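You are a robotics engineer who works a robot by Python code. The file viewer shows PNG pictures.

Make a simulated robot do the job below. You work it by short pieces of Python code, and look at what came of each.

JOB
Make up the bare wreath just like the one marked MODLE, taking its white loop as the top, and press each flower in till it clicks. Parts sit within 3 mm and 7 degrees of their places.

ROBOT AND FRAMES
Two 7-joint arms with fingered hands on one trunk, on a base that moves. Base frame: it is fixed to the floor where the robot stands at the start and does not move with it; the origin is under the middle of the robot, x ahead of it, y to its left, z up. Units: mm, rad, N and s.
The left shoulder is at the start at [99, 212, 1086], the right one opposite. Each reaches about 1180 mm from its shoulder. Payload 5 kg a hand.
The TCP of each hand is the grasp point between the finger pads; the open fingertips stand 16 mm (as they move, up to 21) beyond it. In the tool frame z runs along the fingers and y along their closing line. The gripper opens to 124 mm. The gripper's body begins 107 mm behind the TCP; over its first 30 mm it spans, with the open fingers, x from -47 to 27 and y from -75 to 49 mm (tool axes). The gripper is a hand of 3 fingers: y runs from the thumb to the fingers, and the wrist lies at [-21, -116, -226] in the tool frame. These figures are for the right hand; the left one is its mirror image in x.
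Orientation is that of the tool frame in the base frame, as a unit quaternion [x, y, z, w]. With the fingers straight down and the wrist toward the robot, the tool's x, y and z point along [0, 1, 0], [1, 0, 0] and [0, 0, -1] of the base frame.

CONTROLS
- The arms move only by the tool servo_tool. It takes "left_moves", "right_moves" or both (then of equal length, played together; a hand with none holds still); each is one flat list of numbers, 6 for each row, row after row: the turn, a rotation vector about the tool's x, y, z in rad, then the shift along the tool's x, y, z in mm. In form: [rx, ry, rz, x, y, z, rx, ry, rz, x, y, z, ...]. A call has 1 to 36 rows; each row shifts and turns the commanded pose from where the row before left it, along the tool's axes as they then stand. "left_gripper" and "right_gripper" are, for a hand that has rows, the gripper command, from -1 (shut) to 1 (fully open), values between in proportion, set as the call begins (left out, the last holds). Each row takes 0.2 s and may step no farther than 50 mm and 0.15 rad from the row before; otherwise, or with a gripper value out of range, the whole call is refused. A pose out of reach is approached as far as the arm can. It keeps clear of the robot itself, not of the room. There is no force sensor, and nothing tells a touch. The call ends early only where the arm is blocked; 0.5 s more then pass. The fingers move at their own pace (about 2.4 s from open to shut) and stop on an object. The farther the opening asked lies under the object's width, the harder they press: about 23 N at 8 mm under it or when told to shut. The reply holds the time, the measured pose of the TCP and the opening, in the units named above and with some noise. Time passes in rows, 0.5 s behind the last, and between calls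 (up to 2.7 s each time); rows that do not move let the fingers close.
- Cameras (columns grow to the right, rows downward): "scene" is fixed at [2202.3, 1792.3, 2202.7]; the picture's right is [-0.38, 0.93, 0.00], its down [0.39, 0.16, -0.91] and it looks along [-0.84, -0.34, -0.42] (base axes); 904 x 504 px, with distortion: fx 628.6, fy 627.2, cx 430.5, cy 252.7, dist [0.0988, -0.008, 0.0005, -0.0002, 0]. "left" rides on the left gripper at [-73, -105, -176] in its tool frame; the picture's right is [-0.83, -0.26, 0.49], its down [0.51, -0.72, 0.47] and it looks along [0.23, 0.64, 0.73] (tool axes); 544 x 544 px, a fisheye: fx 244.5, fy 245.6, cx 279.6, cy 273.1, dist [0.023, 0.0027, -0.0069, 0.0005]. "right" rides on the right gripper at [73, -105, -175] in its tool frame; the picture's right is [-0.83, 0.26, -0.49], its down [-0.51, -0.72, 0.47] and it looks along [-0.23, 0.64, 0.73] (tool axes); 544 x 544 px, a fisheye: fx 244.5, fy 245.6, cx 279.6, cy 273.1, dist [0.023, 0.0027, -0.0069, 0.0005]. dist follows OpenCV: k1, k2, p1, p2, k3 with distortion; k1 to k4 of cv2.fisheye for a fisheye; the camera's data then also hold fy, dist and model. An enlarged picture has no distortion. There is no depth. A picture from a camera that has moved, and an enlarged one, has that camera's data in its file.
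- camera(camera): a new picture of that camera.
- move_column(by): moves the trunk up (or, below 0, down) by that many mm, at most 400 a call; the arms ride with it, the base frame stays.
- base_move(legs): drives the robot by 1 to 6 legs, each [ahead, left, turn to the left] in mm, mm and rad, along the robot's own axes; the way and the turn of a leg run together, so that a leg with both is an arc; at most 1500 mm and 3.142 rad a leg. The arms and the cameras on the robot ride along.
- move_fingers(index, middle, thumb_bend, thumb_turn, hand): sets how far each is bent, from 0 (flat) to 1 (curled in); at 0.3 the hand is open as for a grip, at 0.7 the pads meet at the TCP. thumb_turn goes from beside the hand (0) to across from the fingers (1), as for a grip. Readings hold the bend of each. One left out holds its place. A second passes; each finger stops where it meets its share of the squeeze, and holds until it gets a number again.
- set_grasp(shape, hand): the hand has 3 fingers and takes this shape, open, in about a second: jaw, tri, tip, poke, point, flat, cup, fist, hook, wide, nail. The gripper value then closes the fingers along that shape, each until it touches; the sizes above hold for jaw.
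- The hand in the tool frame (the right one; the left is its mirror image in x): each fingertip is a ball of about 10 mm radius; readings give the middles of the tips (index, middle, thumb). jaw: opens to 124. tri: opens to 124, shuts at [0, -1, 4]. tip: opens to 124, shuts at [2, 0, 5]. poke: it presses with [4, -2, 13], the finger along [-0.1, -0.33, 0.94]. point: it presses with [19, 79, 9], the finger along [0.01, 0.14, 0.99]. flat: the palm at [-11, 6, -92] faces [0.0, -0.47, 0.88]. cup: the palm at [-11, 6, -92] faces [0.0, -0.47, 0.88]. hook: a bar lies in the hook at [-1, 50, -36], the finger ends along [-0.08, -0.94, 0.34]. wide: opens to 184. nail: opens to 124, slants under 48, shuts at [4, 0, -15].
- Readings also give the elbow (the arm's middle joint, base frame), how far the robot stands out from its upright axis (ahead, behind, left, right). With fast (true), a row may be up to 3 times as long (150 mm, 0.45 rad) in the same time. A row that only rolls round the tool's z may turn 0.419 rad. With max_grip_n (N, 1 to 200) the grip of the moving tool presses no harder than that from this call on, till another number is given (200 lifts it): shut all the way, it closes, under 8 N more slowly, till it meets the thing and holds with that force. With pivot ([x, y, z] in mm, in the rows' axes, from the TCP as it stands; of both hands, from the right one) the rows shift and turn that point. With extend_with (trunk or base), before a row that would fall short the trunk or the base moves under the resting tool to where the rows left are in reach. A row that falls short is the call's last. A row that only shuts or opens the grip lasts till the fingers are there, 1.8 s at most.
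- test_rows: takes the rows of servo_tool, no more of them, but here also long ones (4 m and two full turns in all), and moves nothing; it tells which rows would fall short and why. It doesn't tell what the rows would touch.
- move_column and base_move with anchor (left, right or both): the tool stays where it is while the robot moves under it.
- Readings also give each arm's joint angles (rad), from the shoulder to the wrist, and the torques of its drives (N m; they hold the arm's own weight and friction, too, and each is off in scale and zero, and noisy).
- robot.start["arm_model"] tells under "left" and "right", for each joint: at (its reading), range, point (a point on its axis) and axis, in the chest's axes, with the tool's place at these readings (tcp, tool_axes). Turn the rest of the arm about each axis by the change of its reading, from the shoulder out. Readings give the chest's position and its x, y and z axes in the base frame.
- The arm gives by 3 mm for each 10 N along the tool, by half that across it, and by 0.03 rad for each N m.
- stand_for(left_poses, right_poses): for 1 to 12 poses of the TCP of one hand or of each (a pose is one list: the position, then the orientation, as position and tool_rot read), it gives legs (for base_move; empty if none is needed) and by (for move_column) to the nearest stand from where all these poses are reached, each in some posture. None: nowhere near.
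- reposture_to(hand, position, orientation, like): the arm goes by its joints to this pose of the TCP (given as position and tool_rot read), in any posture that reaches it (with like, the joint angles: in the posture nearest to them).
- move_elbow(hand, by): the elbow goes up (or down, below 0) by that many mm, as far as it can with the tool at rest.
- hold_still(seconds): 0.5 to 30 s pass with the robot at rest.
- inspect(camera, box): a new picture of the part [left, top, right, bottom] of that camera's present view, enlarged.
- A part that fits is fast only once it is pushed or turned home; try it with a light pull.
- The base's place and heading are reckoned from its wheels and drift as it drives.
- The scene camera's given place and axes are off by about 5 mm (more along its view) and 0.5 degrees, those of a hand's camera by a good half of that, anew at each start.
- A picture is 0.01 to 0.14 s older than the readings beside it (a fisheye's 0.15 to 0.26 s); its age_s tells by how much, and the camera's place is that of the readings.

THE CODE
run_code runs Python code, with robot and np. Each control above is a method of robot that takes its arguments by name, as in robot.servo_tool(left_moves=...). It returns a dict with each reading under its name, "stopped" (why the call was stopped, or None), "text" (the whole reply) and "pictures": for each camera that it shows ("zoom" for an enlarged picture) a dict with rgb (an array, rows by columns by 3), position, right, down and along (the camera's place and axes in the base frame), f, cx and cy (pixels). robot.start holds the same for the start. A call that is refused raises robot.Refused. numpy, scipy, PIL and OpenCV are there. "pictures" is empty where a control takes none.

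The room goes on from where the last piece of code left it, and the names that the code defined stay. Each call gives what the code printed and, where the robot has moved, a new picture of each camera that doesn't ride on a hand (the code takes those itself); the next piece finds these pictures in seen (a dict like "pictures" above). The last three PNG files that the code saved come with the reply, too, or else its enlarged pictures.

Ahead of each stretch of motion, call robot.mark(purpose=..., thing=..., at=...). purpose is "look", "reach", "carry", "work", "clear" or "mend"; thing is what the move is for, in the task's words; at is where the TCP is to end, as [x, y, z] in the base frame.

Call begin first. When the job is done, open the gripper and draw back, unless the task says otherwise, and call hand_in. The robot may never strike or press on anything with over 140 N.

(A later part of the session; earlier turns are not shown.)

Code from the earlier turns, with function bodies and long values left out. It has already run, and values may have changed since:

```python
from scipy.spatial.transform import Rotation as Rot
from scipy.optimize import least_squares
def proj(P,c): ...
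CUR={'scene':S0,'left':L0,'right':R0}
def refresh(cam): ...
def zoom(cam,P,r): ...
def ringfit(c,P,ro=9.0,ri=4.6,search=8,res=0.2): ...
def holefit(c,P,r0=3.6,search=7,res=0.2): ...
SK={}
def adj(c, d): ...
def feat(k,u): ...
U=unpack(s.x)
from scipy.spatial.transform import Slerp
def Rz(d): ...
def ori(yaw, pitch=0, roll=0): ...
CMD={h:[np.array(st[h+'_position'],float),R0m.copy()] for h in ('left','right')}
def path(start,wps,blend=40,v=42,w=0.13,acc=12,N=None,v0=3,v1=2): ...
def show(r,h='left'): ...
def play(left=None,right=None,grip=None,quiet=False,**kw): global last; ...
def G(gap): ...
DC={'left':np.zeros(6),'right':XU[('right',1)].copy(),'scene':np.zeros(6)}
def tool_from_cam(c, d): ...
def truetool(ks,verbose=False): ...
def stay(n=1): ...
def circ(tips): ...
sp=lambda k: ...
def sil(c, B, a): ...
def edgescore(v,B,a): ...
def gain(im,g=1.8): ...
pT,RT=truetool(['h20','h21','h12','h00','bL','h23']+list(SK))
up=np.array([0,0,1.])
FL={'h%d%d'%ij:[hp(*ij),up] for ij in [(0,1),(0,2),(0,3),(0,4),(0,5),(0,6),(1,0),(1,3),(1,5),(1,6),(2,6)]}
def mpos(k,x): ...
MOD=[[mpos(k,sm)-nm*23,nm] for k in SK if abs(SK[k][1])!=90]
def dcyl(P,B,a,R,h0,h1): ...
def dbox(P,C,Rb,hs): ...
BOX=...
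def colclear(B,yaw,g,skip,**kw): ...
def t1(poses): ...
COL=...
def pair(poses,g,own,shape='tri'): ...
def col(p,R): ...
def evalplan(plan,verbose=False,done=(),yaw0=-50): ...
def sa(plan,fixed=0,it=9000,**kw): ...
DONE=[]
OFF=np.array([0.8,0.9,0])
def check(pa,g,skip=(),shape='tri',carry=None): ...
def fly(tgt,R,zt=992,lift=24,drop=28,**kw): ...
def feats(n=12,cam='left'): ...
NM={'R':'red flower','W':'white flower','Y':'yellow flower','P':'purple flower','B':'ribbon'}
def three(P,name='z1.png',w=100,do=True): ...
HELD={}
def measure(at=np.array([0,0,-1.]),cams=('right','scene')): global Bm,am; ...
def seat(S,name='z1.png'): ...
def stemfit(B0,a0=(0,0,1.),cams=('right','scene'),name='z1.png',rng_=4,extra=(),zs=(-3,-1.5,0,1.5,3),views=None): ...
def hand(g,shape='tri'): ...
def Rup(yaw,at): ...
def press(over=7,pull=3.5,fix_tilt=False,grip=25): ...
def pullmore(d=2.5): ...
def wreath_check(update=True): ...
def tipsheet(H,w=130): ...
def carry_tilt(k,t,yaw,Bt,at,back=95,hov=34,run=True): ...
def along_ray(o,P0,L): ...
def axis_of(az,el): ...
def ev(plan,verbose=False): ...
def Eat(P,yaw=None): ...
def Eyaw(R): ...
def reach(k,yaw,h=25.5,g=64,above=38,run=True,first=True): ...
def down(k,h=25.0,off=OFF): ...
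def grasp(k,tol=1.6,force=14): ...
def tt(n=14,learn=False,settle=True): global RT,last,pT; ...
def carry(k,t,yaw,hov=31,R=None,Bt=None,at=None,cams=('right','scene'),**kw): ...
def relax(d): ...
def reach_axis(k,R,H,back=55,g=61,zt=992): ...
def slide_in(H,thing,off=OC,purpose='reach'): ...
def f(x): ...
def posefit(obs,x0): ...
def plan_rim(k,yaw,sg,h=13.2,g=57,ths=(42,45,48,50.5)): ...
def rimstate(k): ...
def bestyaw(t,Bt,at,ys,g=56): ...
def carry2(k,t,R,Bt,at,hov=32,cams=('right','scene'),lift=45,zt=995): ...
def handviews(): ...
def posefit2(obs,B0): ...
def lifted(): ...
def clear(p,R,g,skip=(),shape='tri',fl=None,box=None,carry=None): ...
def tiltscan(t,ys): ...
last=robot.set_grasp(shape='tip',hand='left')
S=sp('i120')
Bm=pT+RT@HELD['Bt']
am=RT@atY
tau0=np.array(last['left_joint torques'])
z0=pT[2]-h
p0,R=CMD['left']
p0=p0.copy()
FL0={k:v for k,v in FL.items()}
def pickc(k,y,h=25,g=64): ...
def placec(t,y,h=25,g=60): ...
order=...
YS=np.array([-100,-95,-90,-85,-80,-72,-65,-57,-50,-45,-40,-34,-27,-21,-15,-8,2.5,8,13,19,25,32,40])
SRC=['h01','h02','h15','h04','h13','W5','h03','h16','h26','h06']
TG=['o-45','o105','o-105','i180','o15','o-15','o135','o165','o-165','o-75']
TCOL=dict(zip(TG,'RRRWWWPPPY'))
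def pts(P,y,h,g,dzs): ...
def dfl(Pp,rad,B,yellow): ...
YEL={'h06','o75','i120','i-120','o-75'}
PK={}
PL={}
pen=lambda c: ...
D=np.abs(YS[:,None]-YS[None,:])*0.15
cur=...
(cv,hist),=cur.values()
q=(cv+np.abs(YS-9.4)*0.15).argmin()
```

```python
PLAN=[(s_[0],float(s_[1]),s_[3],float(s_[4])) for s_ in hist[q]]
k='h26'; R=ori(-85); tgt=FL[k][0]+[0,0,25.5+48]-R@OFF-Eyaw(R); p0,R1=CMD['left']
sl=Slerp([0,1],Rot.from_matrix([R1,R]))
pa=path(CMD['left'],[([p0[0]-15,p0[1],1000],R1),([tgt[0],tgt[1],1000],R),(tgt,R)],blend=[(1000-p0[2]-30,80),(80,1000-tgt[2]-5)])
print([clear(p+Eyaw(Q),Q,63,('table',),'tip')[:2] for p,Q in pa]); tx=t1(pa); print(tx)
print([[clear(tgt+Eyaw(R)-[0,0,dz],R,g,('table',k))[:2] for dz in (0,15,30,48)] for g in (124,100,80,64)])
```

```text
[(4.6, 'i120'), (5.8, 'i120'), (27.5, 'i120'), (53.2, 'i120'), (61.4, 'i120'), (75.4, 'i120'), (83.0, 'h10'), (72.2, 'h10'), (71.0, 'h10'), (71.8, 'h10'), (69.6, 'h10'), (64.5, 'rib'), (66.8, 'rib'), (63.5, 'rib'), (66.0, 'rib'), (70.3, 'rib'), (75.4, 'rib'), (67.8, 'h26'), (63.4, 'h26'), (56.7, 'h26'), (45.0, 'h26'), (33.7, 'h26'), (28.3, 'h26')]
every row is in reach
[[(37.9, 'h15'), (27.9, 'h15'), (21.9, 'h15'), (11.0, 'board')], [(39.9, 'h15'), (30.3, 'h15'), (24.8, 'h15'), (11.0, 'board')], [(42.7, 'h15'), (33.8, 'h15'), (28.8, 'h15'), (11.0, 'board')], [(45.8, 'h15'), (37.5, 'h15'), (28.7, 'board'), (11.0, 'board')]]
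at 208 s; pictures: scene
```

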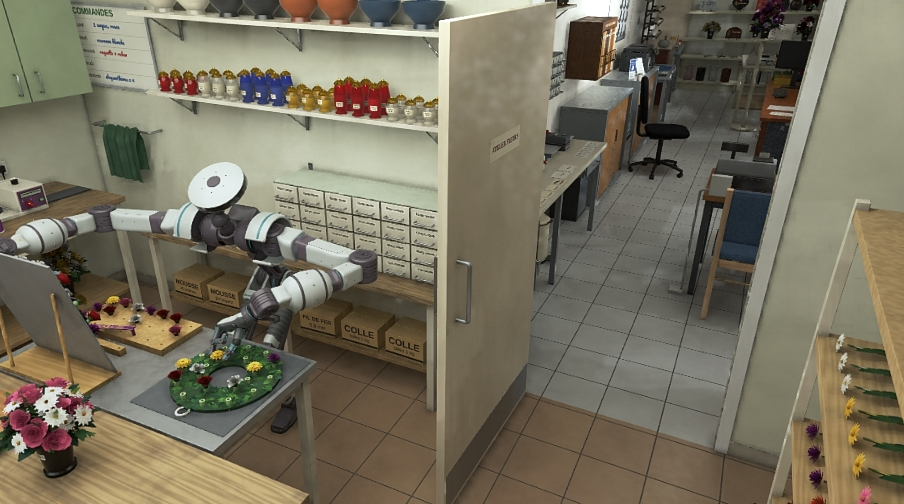

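```python
robot.mark(purpose='reach',thing='purple flower',at=(tgt-[0,0,48]).tolist())
r=play(stay(1)+pa,grip=G(64.4))
last=robot.set_grasp(shape='tri',hand='left'); show(last)
wreath_check(); tt(); print(' flower in tool',(FL[k][0]-pT)@RT)
three(FL[k][0]+[0,0,30],w=160)
```

```text
t 214.8 stop None left pos [ 660.6 -316.9  961. ] err [ 1.56 -0.38  1.2 ] rot err deg [-0.    0.11  0.16] gap 64.1 
  tips [[0.3, 42.0, 4.6], [13.6, -3.9, -57.4], [0.4, -43.5, 4.4]] bend [0.49, 0.93, 0.49, 1.0] 
  q [2.337, 0.115, -1.532, 1.534, 1.745, -0.983, -0.065] elbow [571.3, 231.1, 1156.2] chest z 1100.1 
  tau [46.82, -1.12, 17.37, 0.41, -0.19, 1.26, 0.19]
t 215.7 stop None left pos [ 660.5 -317.1  961. ] err [ 1.46 -0.58  1.2 ] rot err deg [-0.    0.11  0.16] gap 115.5 
  tips [[-12.1, 68.7, 4.5], [13.3, 65.7, 5.5], [-0.2, -72.8, 2.1]] bend [0.31, 0.34, 0.33, 0.97] 
  q [2.335, 0.113, -1.532, 1.534, 1.745, -0.983, -0.065] elbow [571.3, 231.1, 1156.2] chest z 1100.1 
  tau [47.02, 0.68, 17.57, 0.9, -0.16, 1.36, 0.03]
 wreath shift [ 0.55 -0.3 ] deg 0.189 12 res 0.13
 pnp left 4 pts, median/max err 0.01 0.03 bad: [] d [ 1.14  1.2  -1.2 ] [-2.24  1.49  5.67]
 true [ 659.35 -315.81  960.03] true-read [-0.66  2.29 -0.42] true-cmd [0.31 0.71 0.23] rot true-cmd deg [ 0.14 -0.14 -0.05]
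 flower in tool [-1.36  0.4  73.42]
 pnp right 3 pts, median/max err 0.02 0.03 bad: [] d [2.8  0.35 8.86] [ 5.86 -8.07 -7.84]
at 216 s; pictures: scene, z1.png
```

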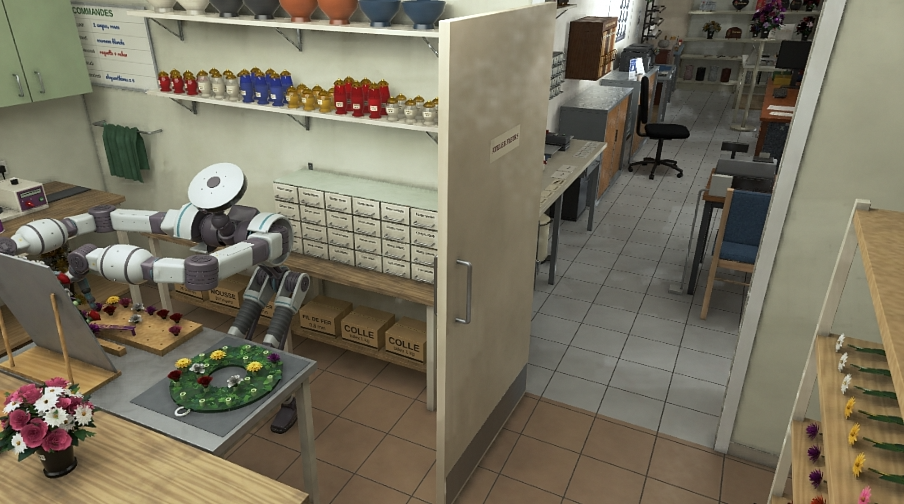

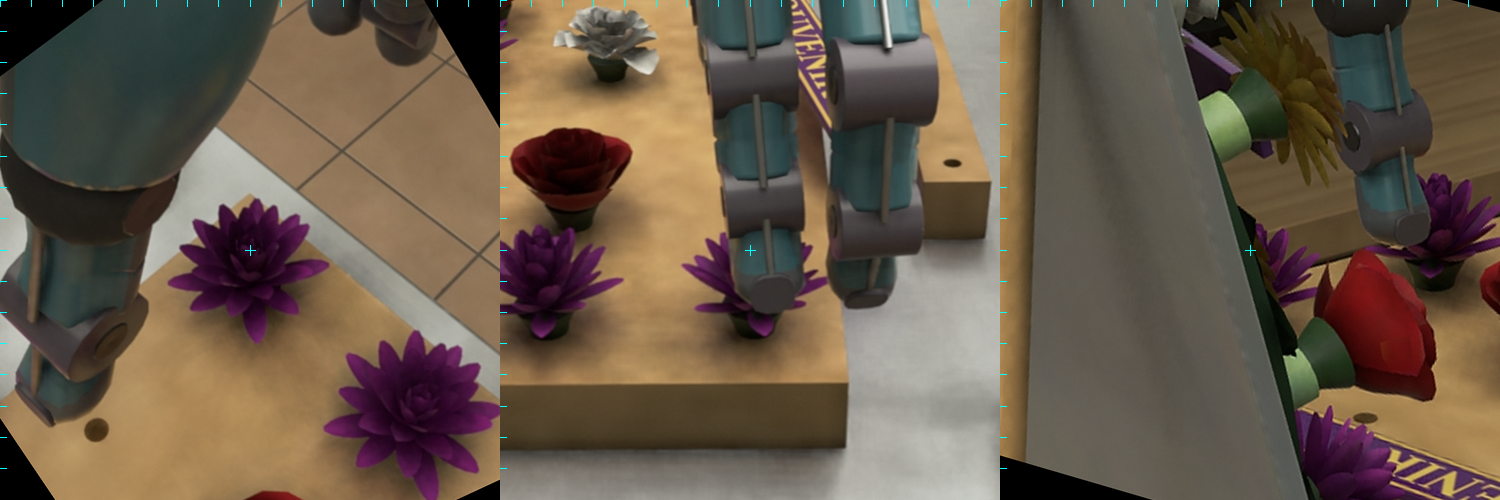

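```python
R=CMD['left'][1]; P=FL[k][0]+[0,0,25]-R@OFF; d=P-pT; p0=CMD['left'][0].copy(); dxy=d*[1,1,0]
pa=[(p0+dxy*a_+[0,0,d[2]*b_],R) for a_,b_ in ((0.8,0.06),(1,0.2),(1,0.42),(1,0.66),(1,0.88),(1,1),(1,1))]
robot.mark(purpose='reach',thing='purple flower',at=(p0+d).tolist())
r=play(pa,grip=G(65.4)); tt(); print(' flower in tool',(FL[k][0]-pT)@RT)
ok=grasp(k,tol=2.2)
```

```text
t 218.1 stop None left pos [ 656.5 -318.2  912.4] err [-0.54 -2.17  1.03] rot err deg [-0.    0.11  0.16] gap 66.8 
  tips [[-12.5, 41.9, 5.6], [11.7, 41.8, 4.9], [-1.1, -45.4, 3.7]] bend [0.49, 0.49, 0.47, 1.0] 
  q [2.279, 0.12, -1.574, 1.564, 1.682, -0.93, -0.047] elbow [573.2, 233.1, 1133.1] chest z 1103.3 
  tau [48.31, 0.6, 17.89, 1.84, -0.31, 1.51, -0.06]
 pnp left 3 pts, median/max err 0.03 0.03 bad: [] d [ 1.06  3.09 -1.75] [ 0.46 -0.72  3.87]
 true [ 655.33 -314.74  912.23] true-read [ 0.19  3.49 -0.51] true-cmd [-1.7   1.29  0.86] rot true-cmd deg [-0.05 -0.1  -0.07]
 flower in tool [ 2.71  1.62 25.64]
t 220.4 stop None left pos [ 656.8 -318.   912.4] err [-0.24 -1.97  1.03] rot err deg [-0.    0.11  0.16] gap 42.4 
  tips [[-12.7, 28.7, 5.1], [12.1, 29.6, 4.5], [-0.1, -33.6, 2.8]] bend [0.57, 0.57, 0.57, 1.0] 
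  q [2.279, 0.12, -1.574, 1.564, 1.682, -0.932, -0.047] elbow [573.2, 233.1, 1133.1] chest z 1103.3 
  tau [48.66, -1.13, 16.92, 1.35, -0.29, 1.45, -0.03]
 pnp left 3 pts, median/max err 0.03 0.03 bad: [] d [ 0.91  3.01 -1.85] [ 0.27 -0.53  3.53]
 true [ 655.37 -314.73  912.28] true-read [ 0.22  3.51 -0.36] true-cmd [-1.67  1.3   0.91] rot true-cmd deg [-0.04 -0.09 -0.05]
 pnp right 3 pts, median/max err 0.01 0.01 bad: [] d [2.56 0.28 0.1 ] [-2.59 -0.94  0.85]
at 221 s; pictures: scene, z1.png
```

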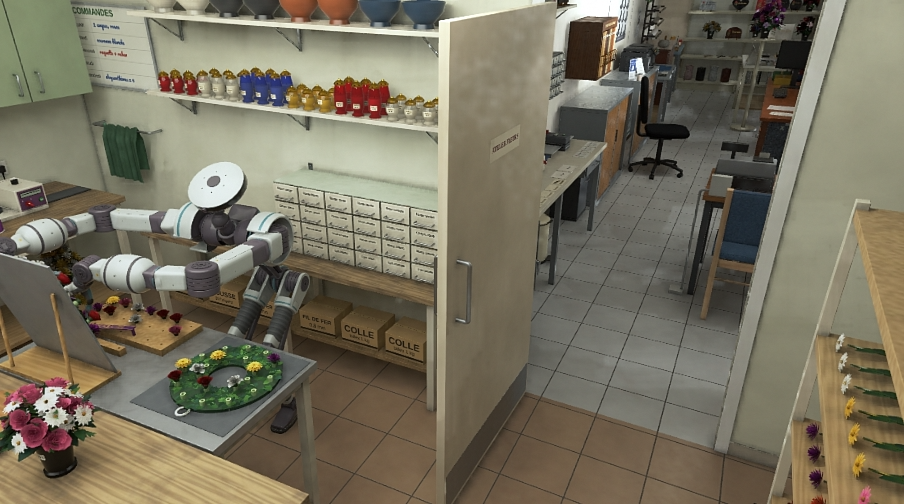

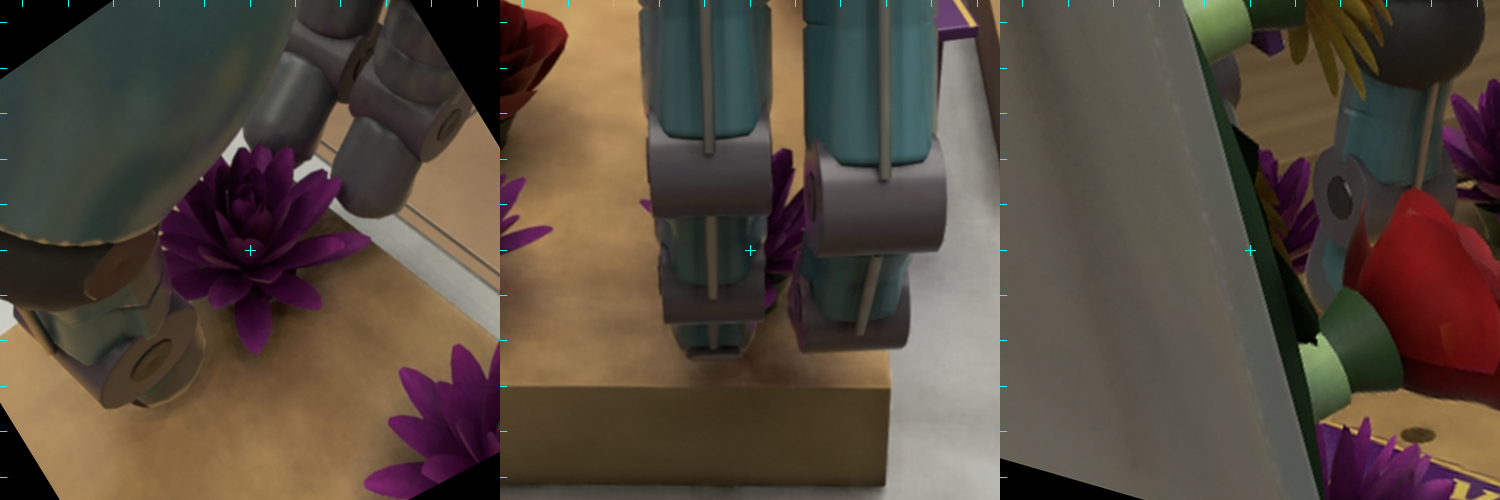

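```python
carry('h26','o-165',-82,Bt=[1.5,1.0,25.5])
```

```text
rows 24 min clearance (12.4, 'sock o-165', 27) at row 23
 at the socket (22.1, 'o-135', 16)
t 226.6 stop None left pos [604.6 496.  949.1] err [-1.03 -1.77  2.76] rot err deg [-0.02  0.23  0.15] gap 42.0 
  tips [[-12.7, 28.7, 5.1], [12.1, 29.6, 4.5], [-1.3, -34.3, 3.3]] bend [0.57, 0.57, 0.57, 1.0] 
  q [2.073, 1.47, -1.253, 1.716, 2.182, -1.503, -1.143] elbow [180.2, 685.0, 1089.8] chest z 1099.8 
  tau [23.08, 0.92, 16.54, 2.21, 0.73, 0.42, 0.12]
 pnp left 13 pts, median/max err 0.08 12.68 bad: ['h14'] d [ 0.46  2.28 -2.75] [-0.85  2.02  2.68]
 true [603.99 498.62 947.92] true-read [-0.56  3.71  0.5 ] true-cmd [-1.64  0.85  1.59] rot true-cmd deg [ 0.03  0.22 -0.05]
 pnp right 9 pts, median/max err 0.04 0.10 bad: [] d [2.82 0.54 0.46] [-1.72 -1.38  0.43]
 stem: base [605.83 498.14 923.49] tip [605.79 498.33 906.49] axis [ 0.   -0.01  1.  ] tilt deg [ 0.13 -0.64] scores [2.61, 2.75]
 tip-socket [ 0.28  0.26 15.65] in tool [ 1.84  0.75 24.43]
at 227 s; pictures: scene, z1.png
```

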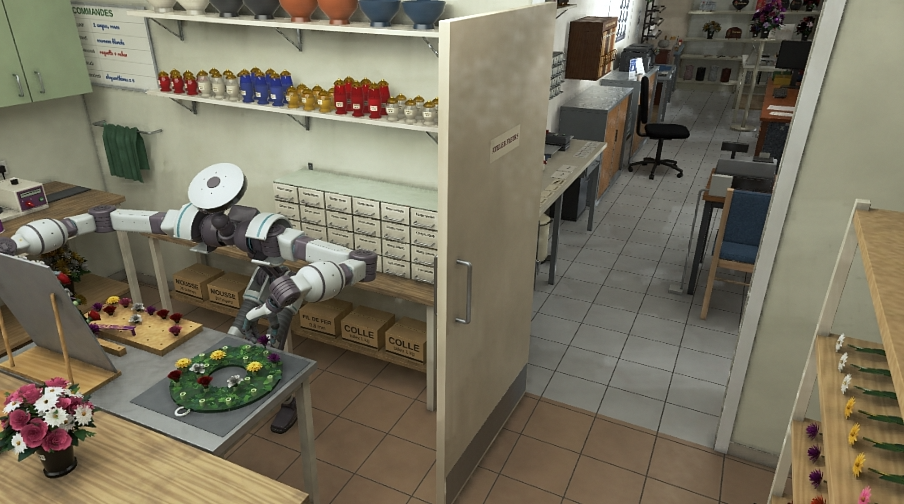

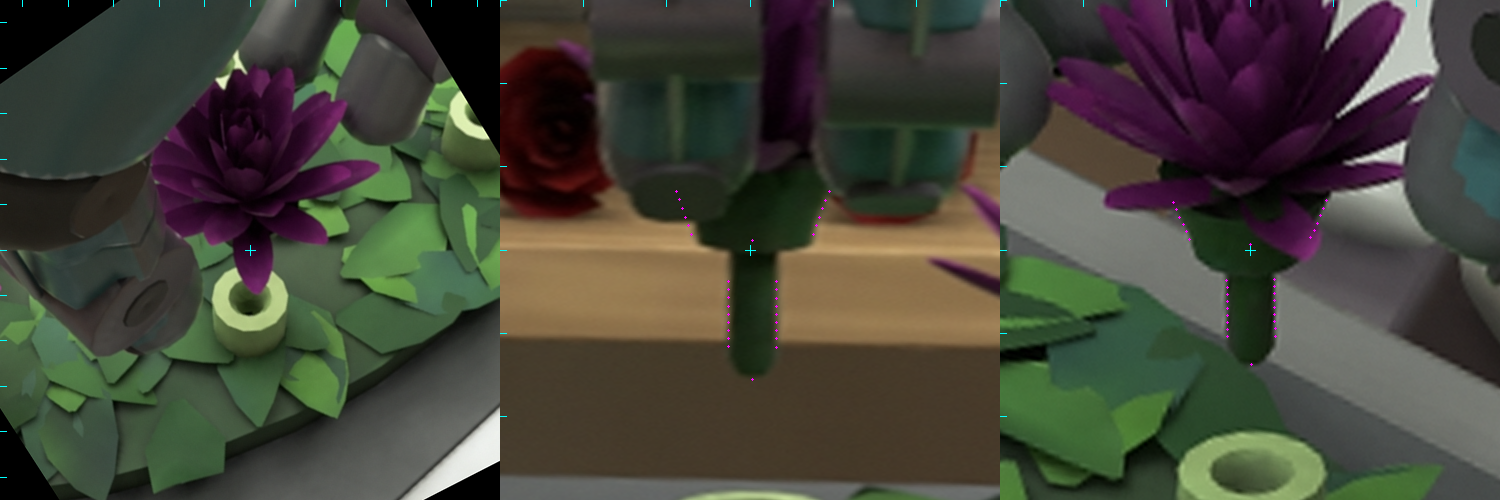

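```python
press(over=7,pull=4); lifted(); seat(sp(HELD['t']))
```

```text
t 229.9 stop None left pos [605.1 497.1 918.8] err [-0.24 -0.46  1.12] rot err deg [-0.02  0.23  0.15] gap 40.6 
  tips [[-12.7, 28.7, 5.1], [12.1, 29.6, 4.5], [-0.3, -32.4, 2.9]] bend [0.58, 0.57, 0.57, 1.0] 
  q [2.019, 1.478, -1.258, 1.723, 2.173, -1.456, -1.178] elbow [177.4, 684.2, 1082.4] chest z 1099.7 
  tau [26.19, 2.59, 17.83, 3.37, 1.19, 0.44, 0.11]
 pnp left 9 pts, median/max err 0.14 0.61 bad: ['o-105', 'o-45'] d [ 0.93  2.05 -0.47] [-0.22 -0.76  1.86]
 true [603.63 499.1  916.51] true-read [ 0.09  2.03 -0.97] true-cmd [-1.72  1.54 -1.18] rot true-cmd deg [-0.07  0.15  0.07]
 hand above its seated height 1.24 dtau [ 2.41  1.89  1.94 -0.14  0.45 -0.22  0.04]
 pnp right 8 pts, median/max err 0.21 0.96 bad: ['h20'] d [ 1.99  1.59 -0.6 ] [ 2.21  1.1  -2.39]
 sockets risen by [('i180', 0.6), ('o-105', 0.1), ('o135', 0.7)]
 pnp right 9 pts, median/max err 0.18 0.95 bad: ['h20', 'o165'] d [ 2.08  1.5  -0.86] [ 2.01  1.22 -2.41]
at 230 s; pictures: scene, z1.png
```

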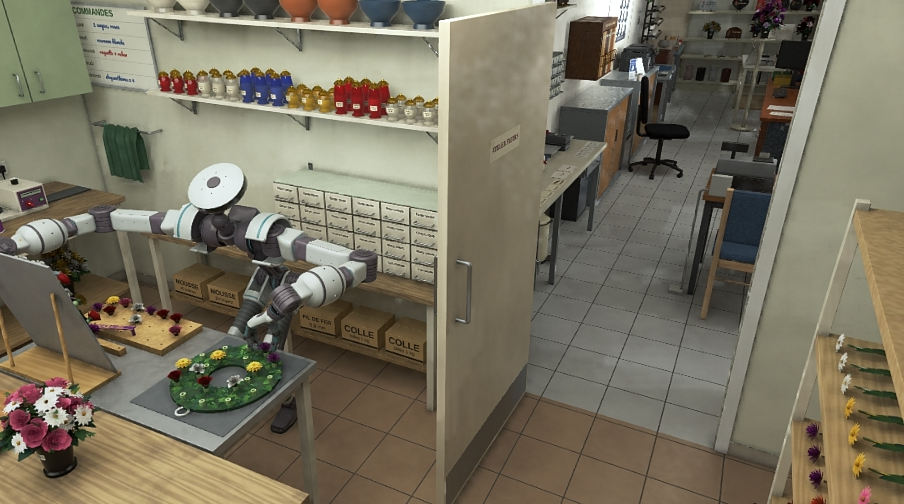

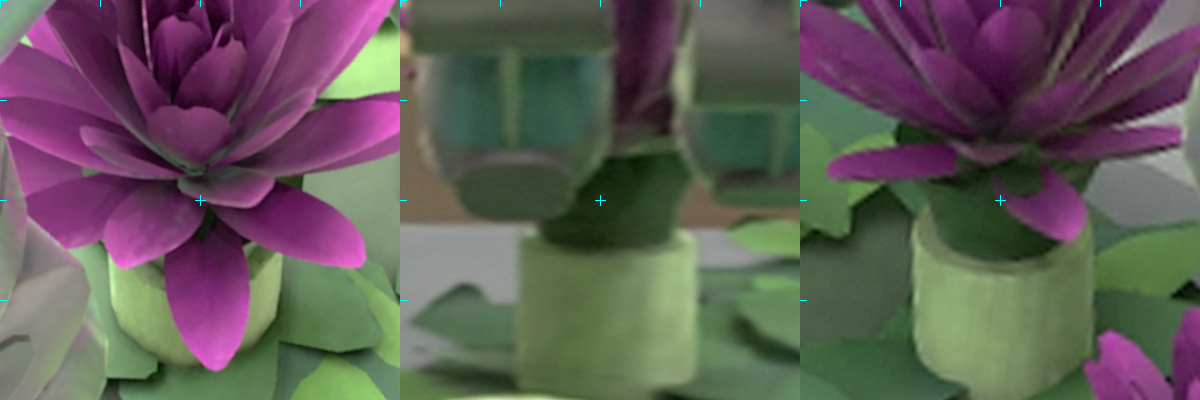

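```python
relax(2.5)
reach('h13',-100); wreath_check()
three(FL['h13'][0]+[0,0,30],w=160)
```

```text
rows 19 min clearance (11.2, 'o-165', 14) at row 0
t 236.7 stop None left pos [ 609.4 -103.1  951.7] err [ 2.38 -1.57  1.9 ] rot err deg [-0.08  0.35 -0.1 ] gap 63.9 
  tips [[-11.6, 41.6, 5.0], [11.8, 42.9, 5.2], [0.1, -44.5, 3.8]] bend [0.49, 0.49, 0.5, 1.0] 
  q [2.175, 0.531, -1.358, 1.894, 1.866, -1.169, -0.407] elbow [527.8, 422.5, 1090.1] chest z 1103.7 
  tau [43.11, -1.5, 16.95, 1.59, 0.14, 1.02, 0.01]
 pnp left 5 pts, median/max err 0.03 0.07 bad: [] d [ 1.14  1.65 -1.28] [-1.02 -1.57  4.49]
 true [ 608.9  -100.2   950.65] true-read [ 0.53  2.29 -0.21] true-cmd [1.88 1.33 0.85] rot true-cmd deg [ 0.07  0.12 -0.29]
 flower in tool [-2.32  1.1  64.06]
 wreath shift [0.74 0.55] deg -0.26 10 res 0.12
 pnp right 9 pts, median/max err 0.13 13.94 bad: ['h21', 'h12'] d [2.24 0.46 1.69] [-0.92 -1.89 -0.5 ]
at 237 s; pictures: scene, z1.png
```

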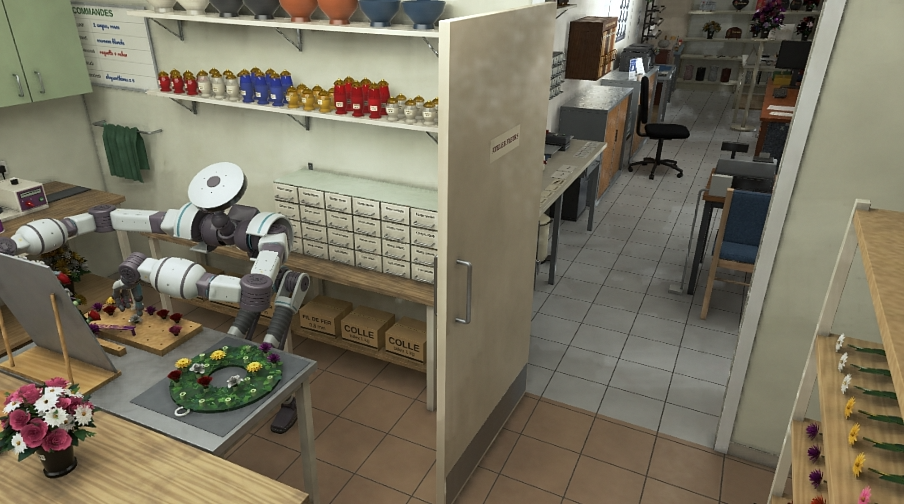

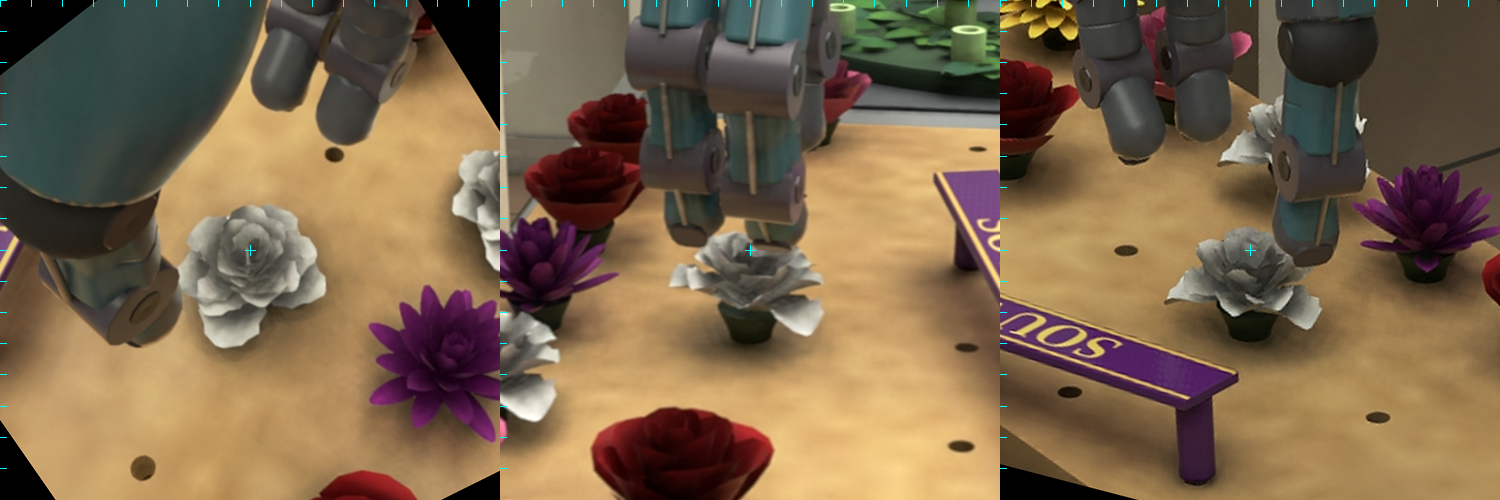

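```python
def down(k,h=25.0,off=OFF):
    R=CMD['left'][1]; P=FL[k][0]+[0,0,h]-R@off; d=P-pT; p0=CMD['left'][0].copy()
    err=np.array(last['left_position'])-p0
    dxy=(d+0.5*err)*[1,1,0]; pa=[(p0+dxy*a+[0,0,d[2]*b],R) for a,b in ((0.8,0.1),(1,0.33),(1,0.62),(1,0.87),(1,1),(1,1))]
    robot.mark(purpose='reach',thing=NM[COL[k]],at=(p0+d).tolist())
    r=play(pa); tt(learn=False); print(' flower in tool',(FL[k][0]-pT)@RT)
down('h13')
if grasp('h13',tol=2.3):
    print(last['left_finger_gap'])
    if 38<last['left_finger_gap']<47: carry('h13','i180',-100,Bt=[1.2,0.8,(FL['h13'][0]-pT)@RT[:,2]])
```

```text
t 238.5 stop None left pos [ 605.1 -101.9  911.5] err [ 0.13 -0.07  0.75] rot err deg [-0.08  0.35 -0.1 ] gap 63.9 
  tips [[-11.6, 41.6, 5.0], [11.8, 42.9, 5.2], [0.1, -44.5, 3.8]] bend [0.49, 0.49, 0.5, 1.0] 
  q [2.135, 0.543, -1.395, 1.918, 1.819, -1.126, -0.412] elbow [528.4, 427.9, 1067.8] chest z 1103.2 
  tau [45.35, -2.1, 17.07, 2.14, 0.1, 1.29, 0.02]
 pnp left 4 pts, median/max err 0.04 0.06 bad: [] d [ 1.92  2.66 -0.69] [0.81 2.4  2.38]
 true [604.43 -99.32 911.41] true-read [-0.31  2.91 -1.84] true-cmd [-0.54  2.51  0.66] rot true-cmd deg [ 0.04  0.12 -0.28]
 flower in tool [ 2.15  1.12 24.8 ]
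t 240.7 stop None left pos [ 605.  -101.9  912. ] err [ 0.03 -0.07  1.25] rot err deg [-0.08  0.35 -0.1 ] gap 42.4 
  tips [[-12.2, 32.2, 4.5], [11.8, 29.7, 5.7], [-0.2, -34.3, 3.4]] bend [0.57, 0.57, 0.56, 1.0] 
  q [2.135, 0.543, -1.393, 1.918, 1.819, -1.126, -0.412] elbow [528.4, 427.9, 1067.8] chest z 1103.2 
  tau [43.85, -1.59, 17.04, 3.79, 0.21, 1.13, -0.08]
 pnp left 4 pts, median/max err 0.03 0.05 bad: [] d [ 1.78  2.59 -0.67] [0.38 2.87 2.31]
 true [604.48 -99.32 911.42] true-read [-0.27  2.91 -1.82] true-cmd [-0.49  2.52  0.67] rot true-cmd deg [ 0.08  0.13 -0.28]
 pnp right 8 pts, median/max err 0.06 13.55 bad: ['h21'] d [2.76 0.52 0.45] [-1.74 -1.3   0.38]
42.4
 rows 18 min clearance (12.5, 'sock i180', 27) at row 17
 at the socket (11.7, 'i120', 9)
t 245.6 stop None left pos [663.1 450.1 948.7] err [ 0.52 -2.11  3.05] rot err deg [-0.08  0.35 -0.1 ] gap 41.9 
  tips [[-12.0, 30.4, 5.3], [12.6, 28.6, 5.0], [-0.5, -34.2, 4.3]] bend [0.56, 0.58, 0.56, 1.0] 
  q [2.035, 1.244, -1.185, 1.56, 2.162, -1.684, -1.33] elbow [284.1, 654.0, 1076.3] chest z 1103.8 
  tau [32.24, 3.02, 15.41, 4.83, 0.8, 0.23, -0.03]
numpy/_core/fromnumeric.py:3860: RuntimeWarning: Mean of empty slice.
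  return _methods._mean(a, axis=axis, dtype=dtype,
numpy/_core/_methods.py:144: RuntimeWarning: invalid value encountered in scalar divide
  ret = ret.dtype.type(ret / rcount)
Traceback (most recent call last):
  File "code88", line 14, in carry
    r=play(pa); tt(); measure(at,cams)
                ~~^^
  File "code88", line 5, in tt
    refresh('left'); pT,RT=truetool(feats(n)); return pT,RT
                           ~~~~~~~~^^^^^^^^^^
  File "code23", line 32, in truetool
    c=pnp('left',ks,verbose); p,R=tool_from_cam(c,U['left']); pr,Rr=tool_from_cam(CUR['left'],np.zeros(6))
  File "code23", line 23, in pnp
    print(' pnp',cam,len(obs),'pts, median/max err %.2f %.2f'%(np.median(e),e.max()),'bad:',[o[0] for o,x in zip(obs,e) if x>0.5],'d',s.x[:3],s.x[3:]*1000)
                                                                            ~~~~~^^
ValueError: zero-size array to reduction operation maximum which has no identity
at 246 s; pictures: scene, z1.png
```

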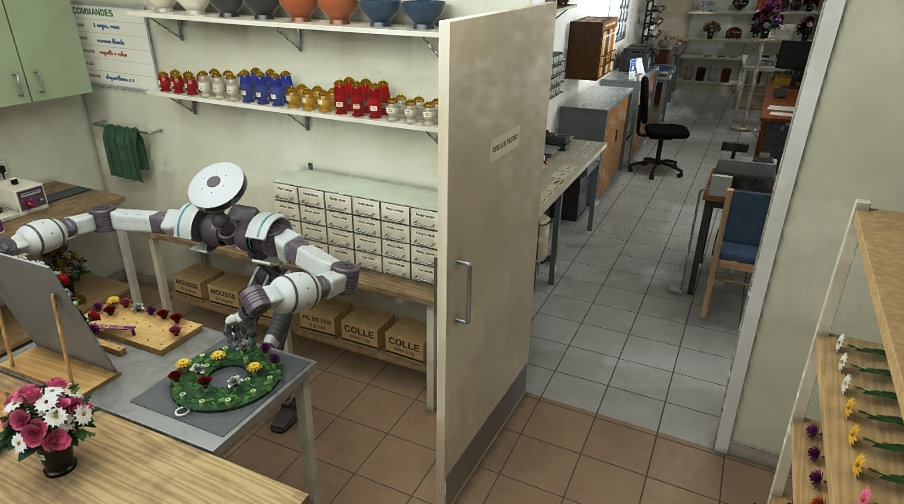

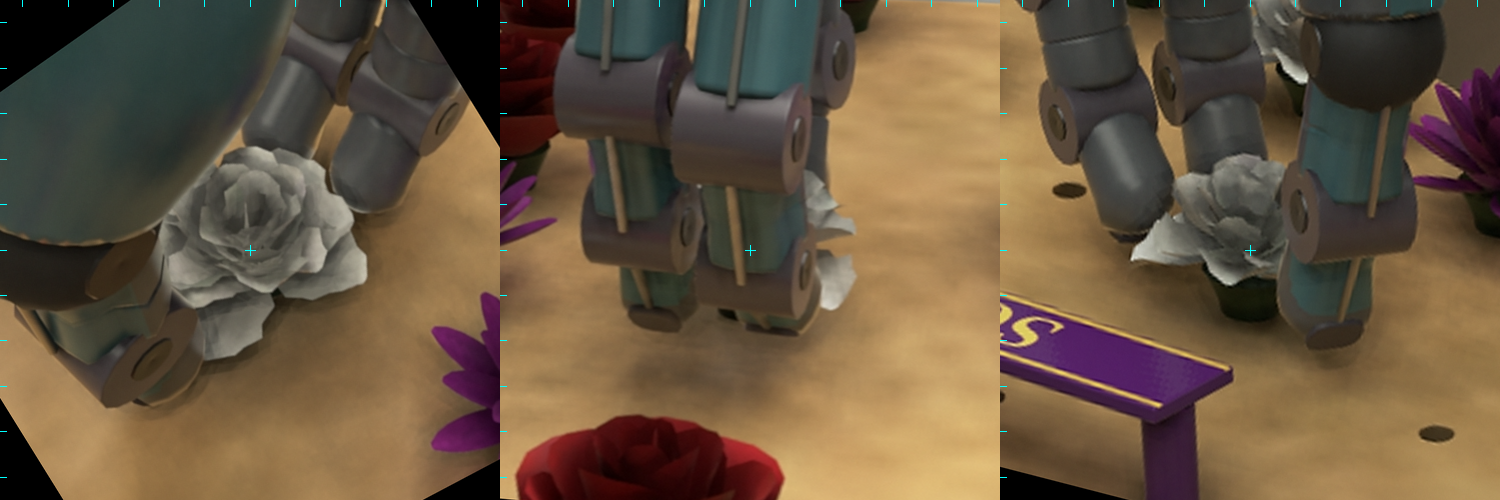

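```python
print(DC['left']); print(feats(14))
c=refresh('left'); 
from PIL import Image
Image.fromarray(c['rgb']).resize((1088,1088)).save('z2.png')
```

```text
[0. 0. 0. 0. 0. 0.]
['i180', 'o-105', 'o165', 'i-90', 'o135', 'o-45', 'o-15', 'h00', 'h11', 'h12', 'h13', 'h23', 'h14', 'h24']
at 246 s; pictures: z2.png
```

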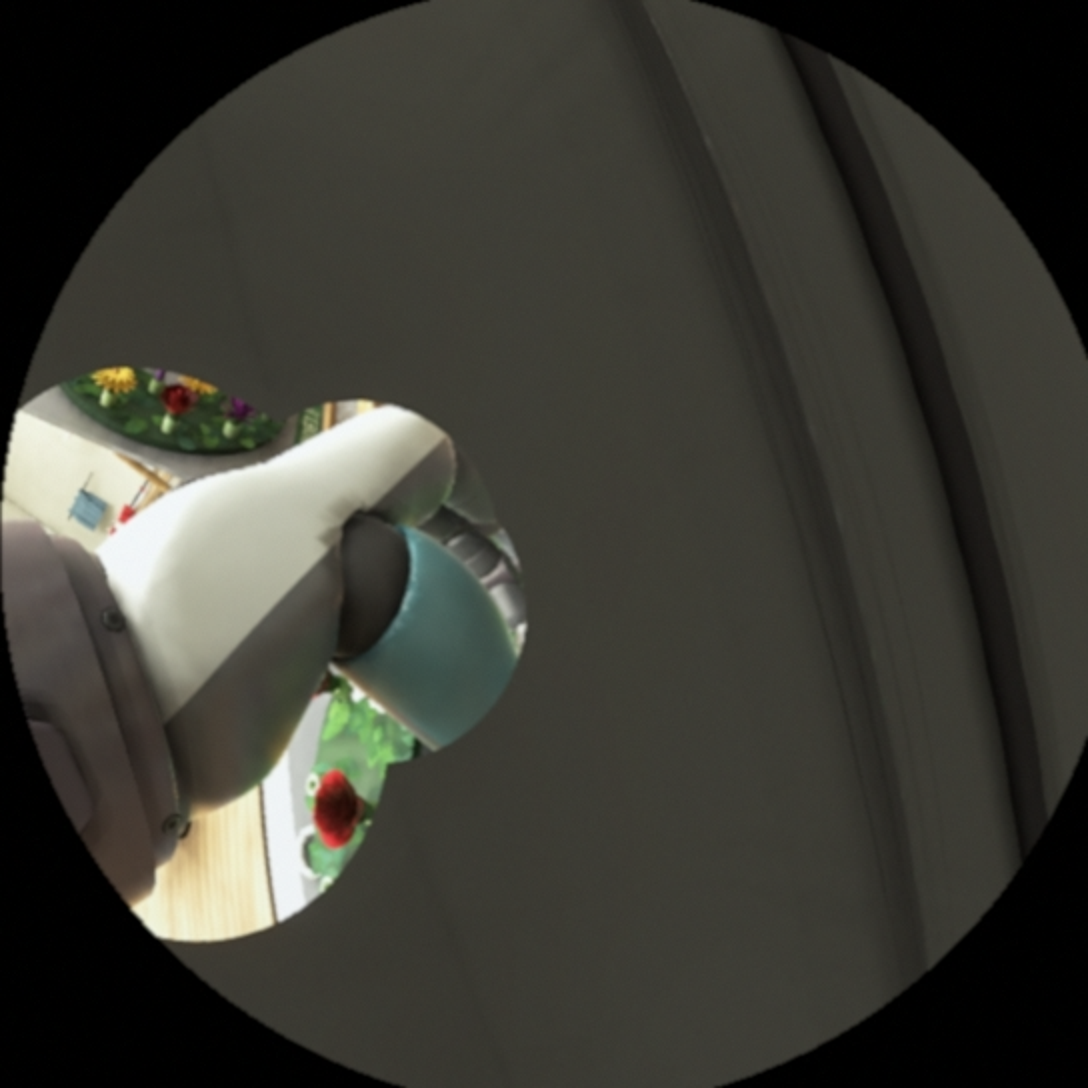

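```python
def pnp(cam,ks,verbose=False,sr=0.01):
    refresh(cam); obs=[]; c00=adj(CUR[cam],U[cam]+DC[cam])
    for k in ks:
        P=feat(k,U); uv=proj(P,c00)
        if np.hypot(uv[0]-279.6,uv[1]-273.1)>245: continue
        c0=zoom(cam,P,20); c=adj(c0,U[cam]+DC[cam])
        Q,s=ringfit(c,P,search=6) if k in SK else holefit(c,P)
        ok=Q is not None and ((s>85) if k in SK else (7.3<s<8.1))
        if ok and np.linalg.norm(Q-P)>(9 if cam=='left' else 25): ok=False
        if verbose: print(k,None if Q is None else Q-P,round(s,1),ok)
        if ok: obs.append((k,P,proj(Q,c),{a:v for a,v in c0.items() if a!='rgb'}))
    if len(obs)==0:
        print(' pnp',cam,'no points; last correction kept'); return c00
    d0=DC[cam].copy() if len(obs)<4 else np.zeros(6); sp_,sr_=(1.0,0.002) if len(obs)<4 else (3,sr)
    def f(d):
        r=[]
        for k,P,uv,c0 in obs:
            c=adj(c0,U[cam]+d); r+=list((proj(P,c)-uv)/c['f']*np.linalg.norm(P-c['position'])/0.12)
        return np.r_[r,(d-d0)[:3]/sp_,(d-d0)[3:]/sr_]
    s=least_squares(f,DC[cam].copy(),x_scale=[1,1,1,.003,.003,.003],loss='cauchy' if len(obs)>5 else 'soft_l1',f_scale=1.5); DC[cam]=s.x
    e=np.abs(s.fun[:-6]).reshape(-1,2).max(1)*0.12
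    print(' pnp',cam,len(obs),'pts, median/max err %.2f %.2f'%(np.median(e),e.max()),'bad:',[o[0] for o,x in zip(obs,e) if x>0.5],'d',s.x[:3],s.x[3:]*1000)
    return adj(CUR[cam],U[cam]+s.x)
DC['left']=np.array([1.3,2.4,-1.2,0,0.002,0.0025])
tt(settle=False); measure()
```

```text
pnp left no points; last correction kept
 true [661.24 453.81 946.1 ] true-read [ 0.12  2.94 -1.04] true-cmd [-1.35  1.6   0.45] rot true-cmd deg [ 0.14  0.15 -0.26]
 pnp right 10 pts, median/max err 0.04 0.10 bad: [] d [2.82 0.6  0.45] [-1.71 -1.37  0.45]
 stem: base [664.23 453.57 923.42] tip [664.03 453.31 906.43] axis [0.01 0.01 1.  ] tilt deg [0.68 0.86] scores [2.04, 2.69]
 tip-socket [ 1.76  0.34 15.59] in tool [ 3.06 -0.25 22.67]
at 246 s; pictures: z1.png
```

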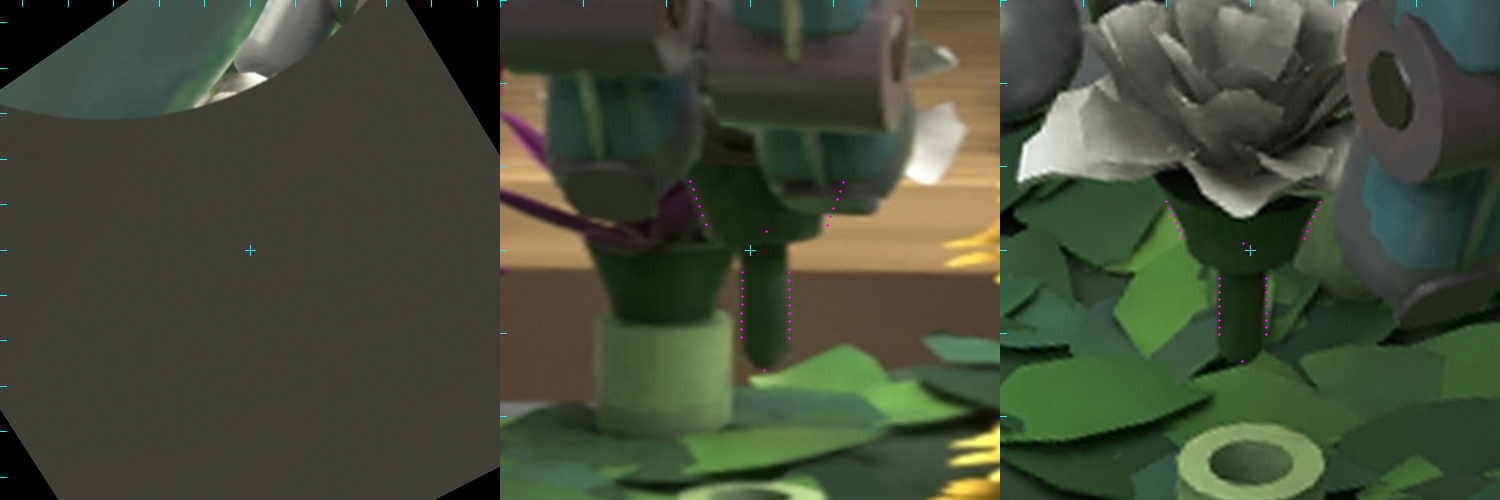

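```python
def press(over=7,pull=4,fix_tilt=False,grip=25):
    S=sp(HELD['t']); p0=CMD['left'][0].copy(); R=CMD['left'][1]; B=Bm.copy(); a=am.copy(); R1=R; tau0=np.array(last['left_joint torques']); zr=last['left_position'][2]
    if fix_tilt:
        dR=Rot.from_rotvec(np.cross(a,up)).as_matrix(); R1=dR@R; B=pT+dR@(B-pT); a=up
    err=np.array(last['left_position'])-p0
    dxy=(S-(B-12*a)+0.35*err)*[1,1,0]; h=B[2]-S[2]
    sl=Slerp([0,1],Rot.from_matrix([R,R1]))
    zs=[h-4,max(h-11,20),14,8,3,-2,-over+1,-over] if h<36 else list(np.linspace(h-4,21,int((h-25)/10)+2))+[14,8,3,-2,-over+1,-over]
    if pull is not None: zs+=[-over,0,pull,pull]
    pa=[(p0+dxy*(0.8 if i==0 else 1)+[0,0,z-h],sl(0.6 if i==0 else 1).as_matrix()) for i,z in enumerate(zs)]
    robot.mark(purpose='work',thing=NM[COL[HELD['k']]],at=(p0+dxy-[0,0,h]).tolist())
    r=play(pa,grip=-1,max_grip_n=grip); tt(learn=False); print(' hand above its seated height (read)',round(last['left_position'][2]-(zr-h),2),'dtau',np.array(r['left_joint torques'])-tau0)
    FL[HELD['t']]=[S,up]; DONE.append((HELD['k'],HELD['t'])); lifted(); seat(S)
press(over=7,pull=5)
```

```text
t 248.6 stop None left pos [660.7 450.2 916.9] err [-0.21 -0.86 -1.16] rot err deg [ 0.01  0.11 -0.1 ] gap 40.8 
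  tips [[-12.0, 30.4, 5.3], [12.1, 29.2, 5.7], [-0.5, -34.2, 4.3]] bend [0.57, 0.58, 0.57, 1.0] 
  q [2.011, 1.26, -1.22, 1.58, 2.155, -1.632, -1.363] elbow [279.3, 658.3, 1069.2] chest z 1102.5 
  tau [34.85, 4.77, 17.35, 4.25, 1.53, 0.22, 0.04]
 pnp left 9 pts, median/max err 0.05 0.31 bad: [] d [ 1.06  3.11 -1.16] [1.86 0.76 3.09]
 true [660.53 454.12 915.82] true-read [ 0.74  2.85 -1.02] true-cmd [-0.38  3.06 -2.24] rot true-cmd deg [ 0.   -0.07 -0.17]
 hand above its seated height (read) 1.49 dtau [ 1.44  1.27  1.95 -0.97  0.8   0.06  0.04]
 sockets risen by [('o135', 0.5), ('i90', 0.3), ('i-90', 0.3)]
 pnp right 10 pts, median/max err 0.08 0.22 bad: [] d [ 2.56  1.01 -0.12] [-0.49 -0.48 -0.05]
at 249 s; pictures: scene, z1.png
```

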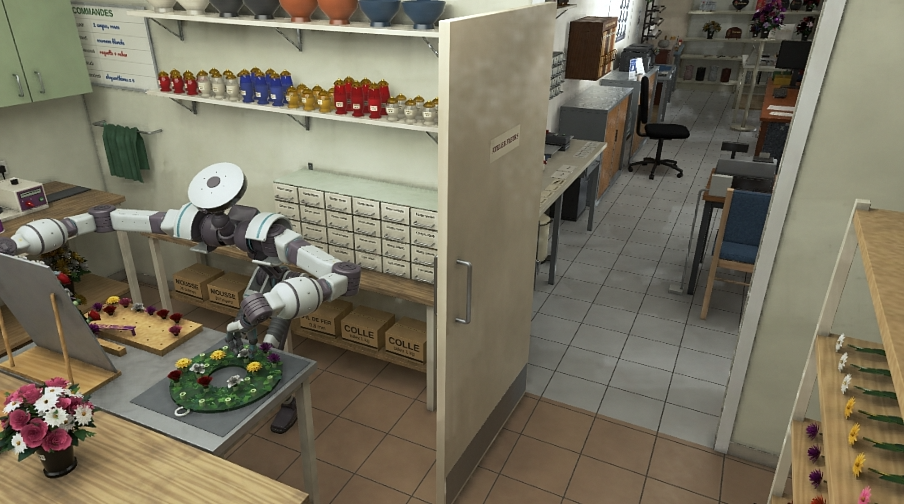

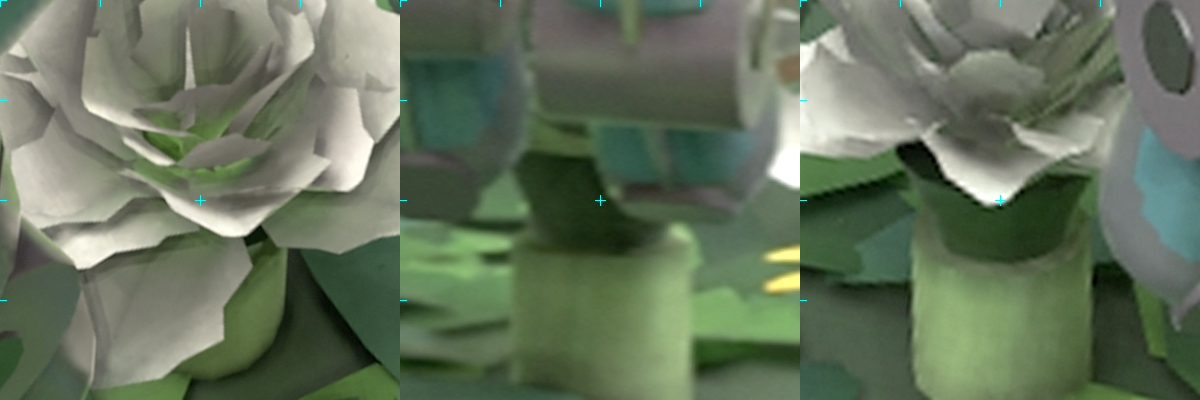

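```python
relax(3)
reach('h03',-27); wreath_check()
three(FL['h03'][0]+[0,0,30],w=160)
```

```text
rows 19 min clearance (10.1, 'i180', 14) at row 0
t 255.5 stop None left pos [537.2 -95.5 953.5] err [ 0.4  -1.57  3.7 ] rot err deg [-0.02  0.26 -0.07] gap 63.5 
  tips [[-12.4, 42.1, 5.5], [12.1, 42.4, 4.7], [-0.4, -43.9, 3.1]] bend [0.49, 0.49, 0.51, 1.0] 
  q [2.325, 0.499, -1.45, 2.334, 1.147, -1.494, 1.381] elbow [530.3, 407.3, 1148.3] chest z 1100.8 
  tau [37.02, -2.88, 14.15, 0.27, -1.84, 0.56, 0.08]
 pnp left 6 pts, median/max err 0.03 0.03 bad: [] d [0.36 0.43 0.84] [1.08 1.23 2.65]
 true [537.1  -95.49 951.82] true-read [ 0.2  -0.23 -0.99] true-cmd [ 0.3  -1.56  2.02] rot true-cmd deg [ 0.11  0.28 -0.35]
 flower in tool [ 0.33 -0.49 65.22]
 wreath shift [-0.1  -0.09] deg 0.025 10 res 0.12
 pnp right 11 pts, median/max err 0.07 13.90 bad: ['h21', 'o165'] d [2.73 0.56 0.28] [-1.58 -1.25  0.35]
at 256 s; pictures: scene, z1.png
```

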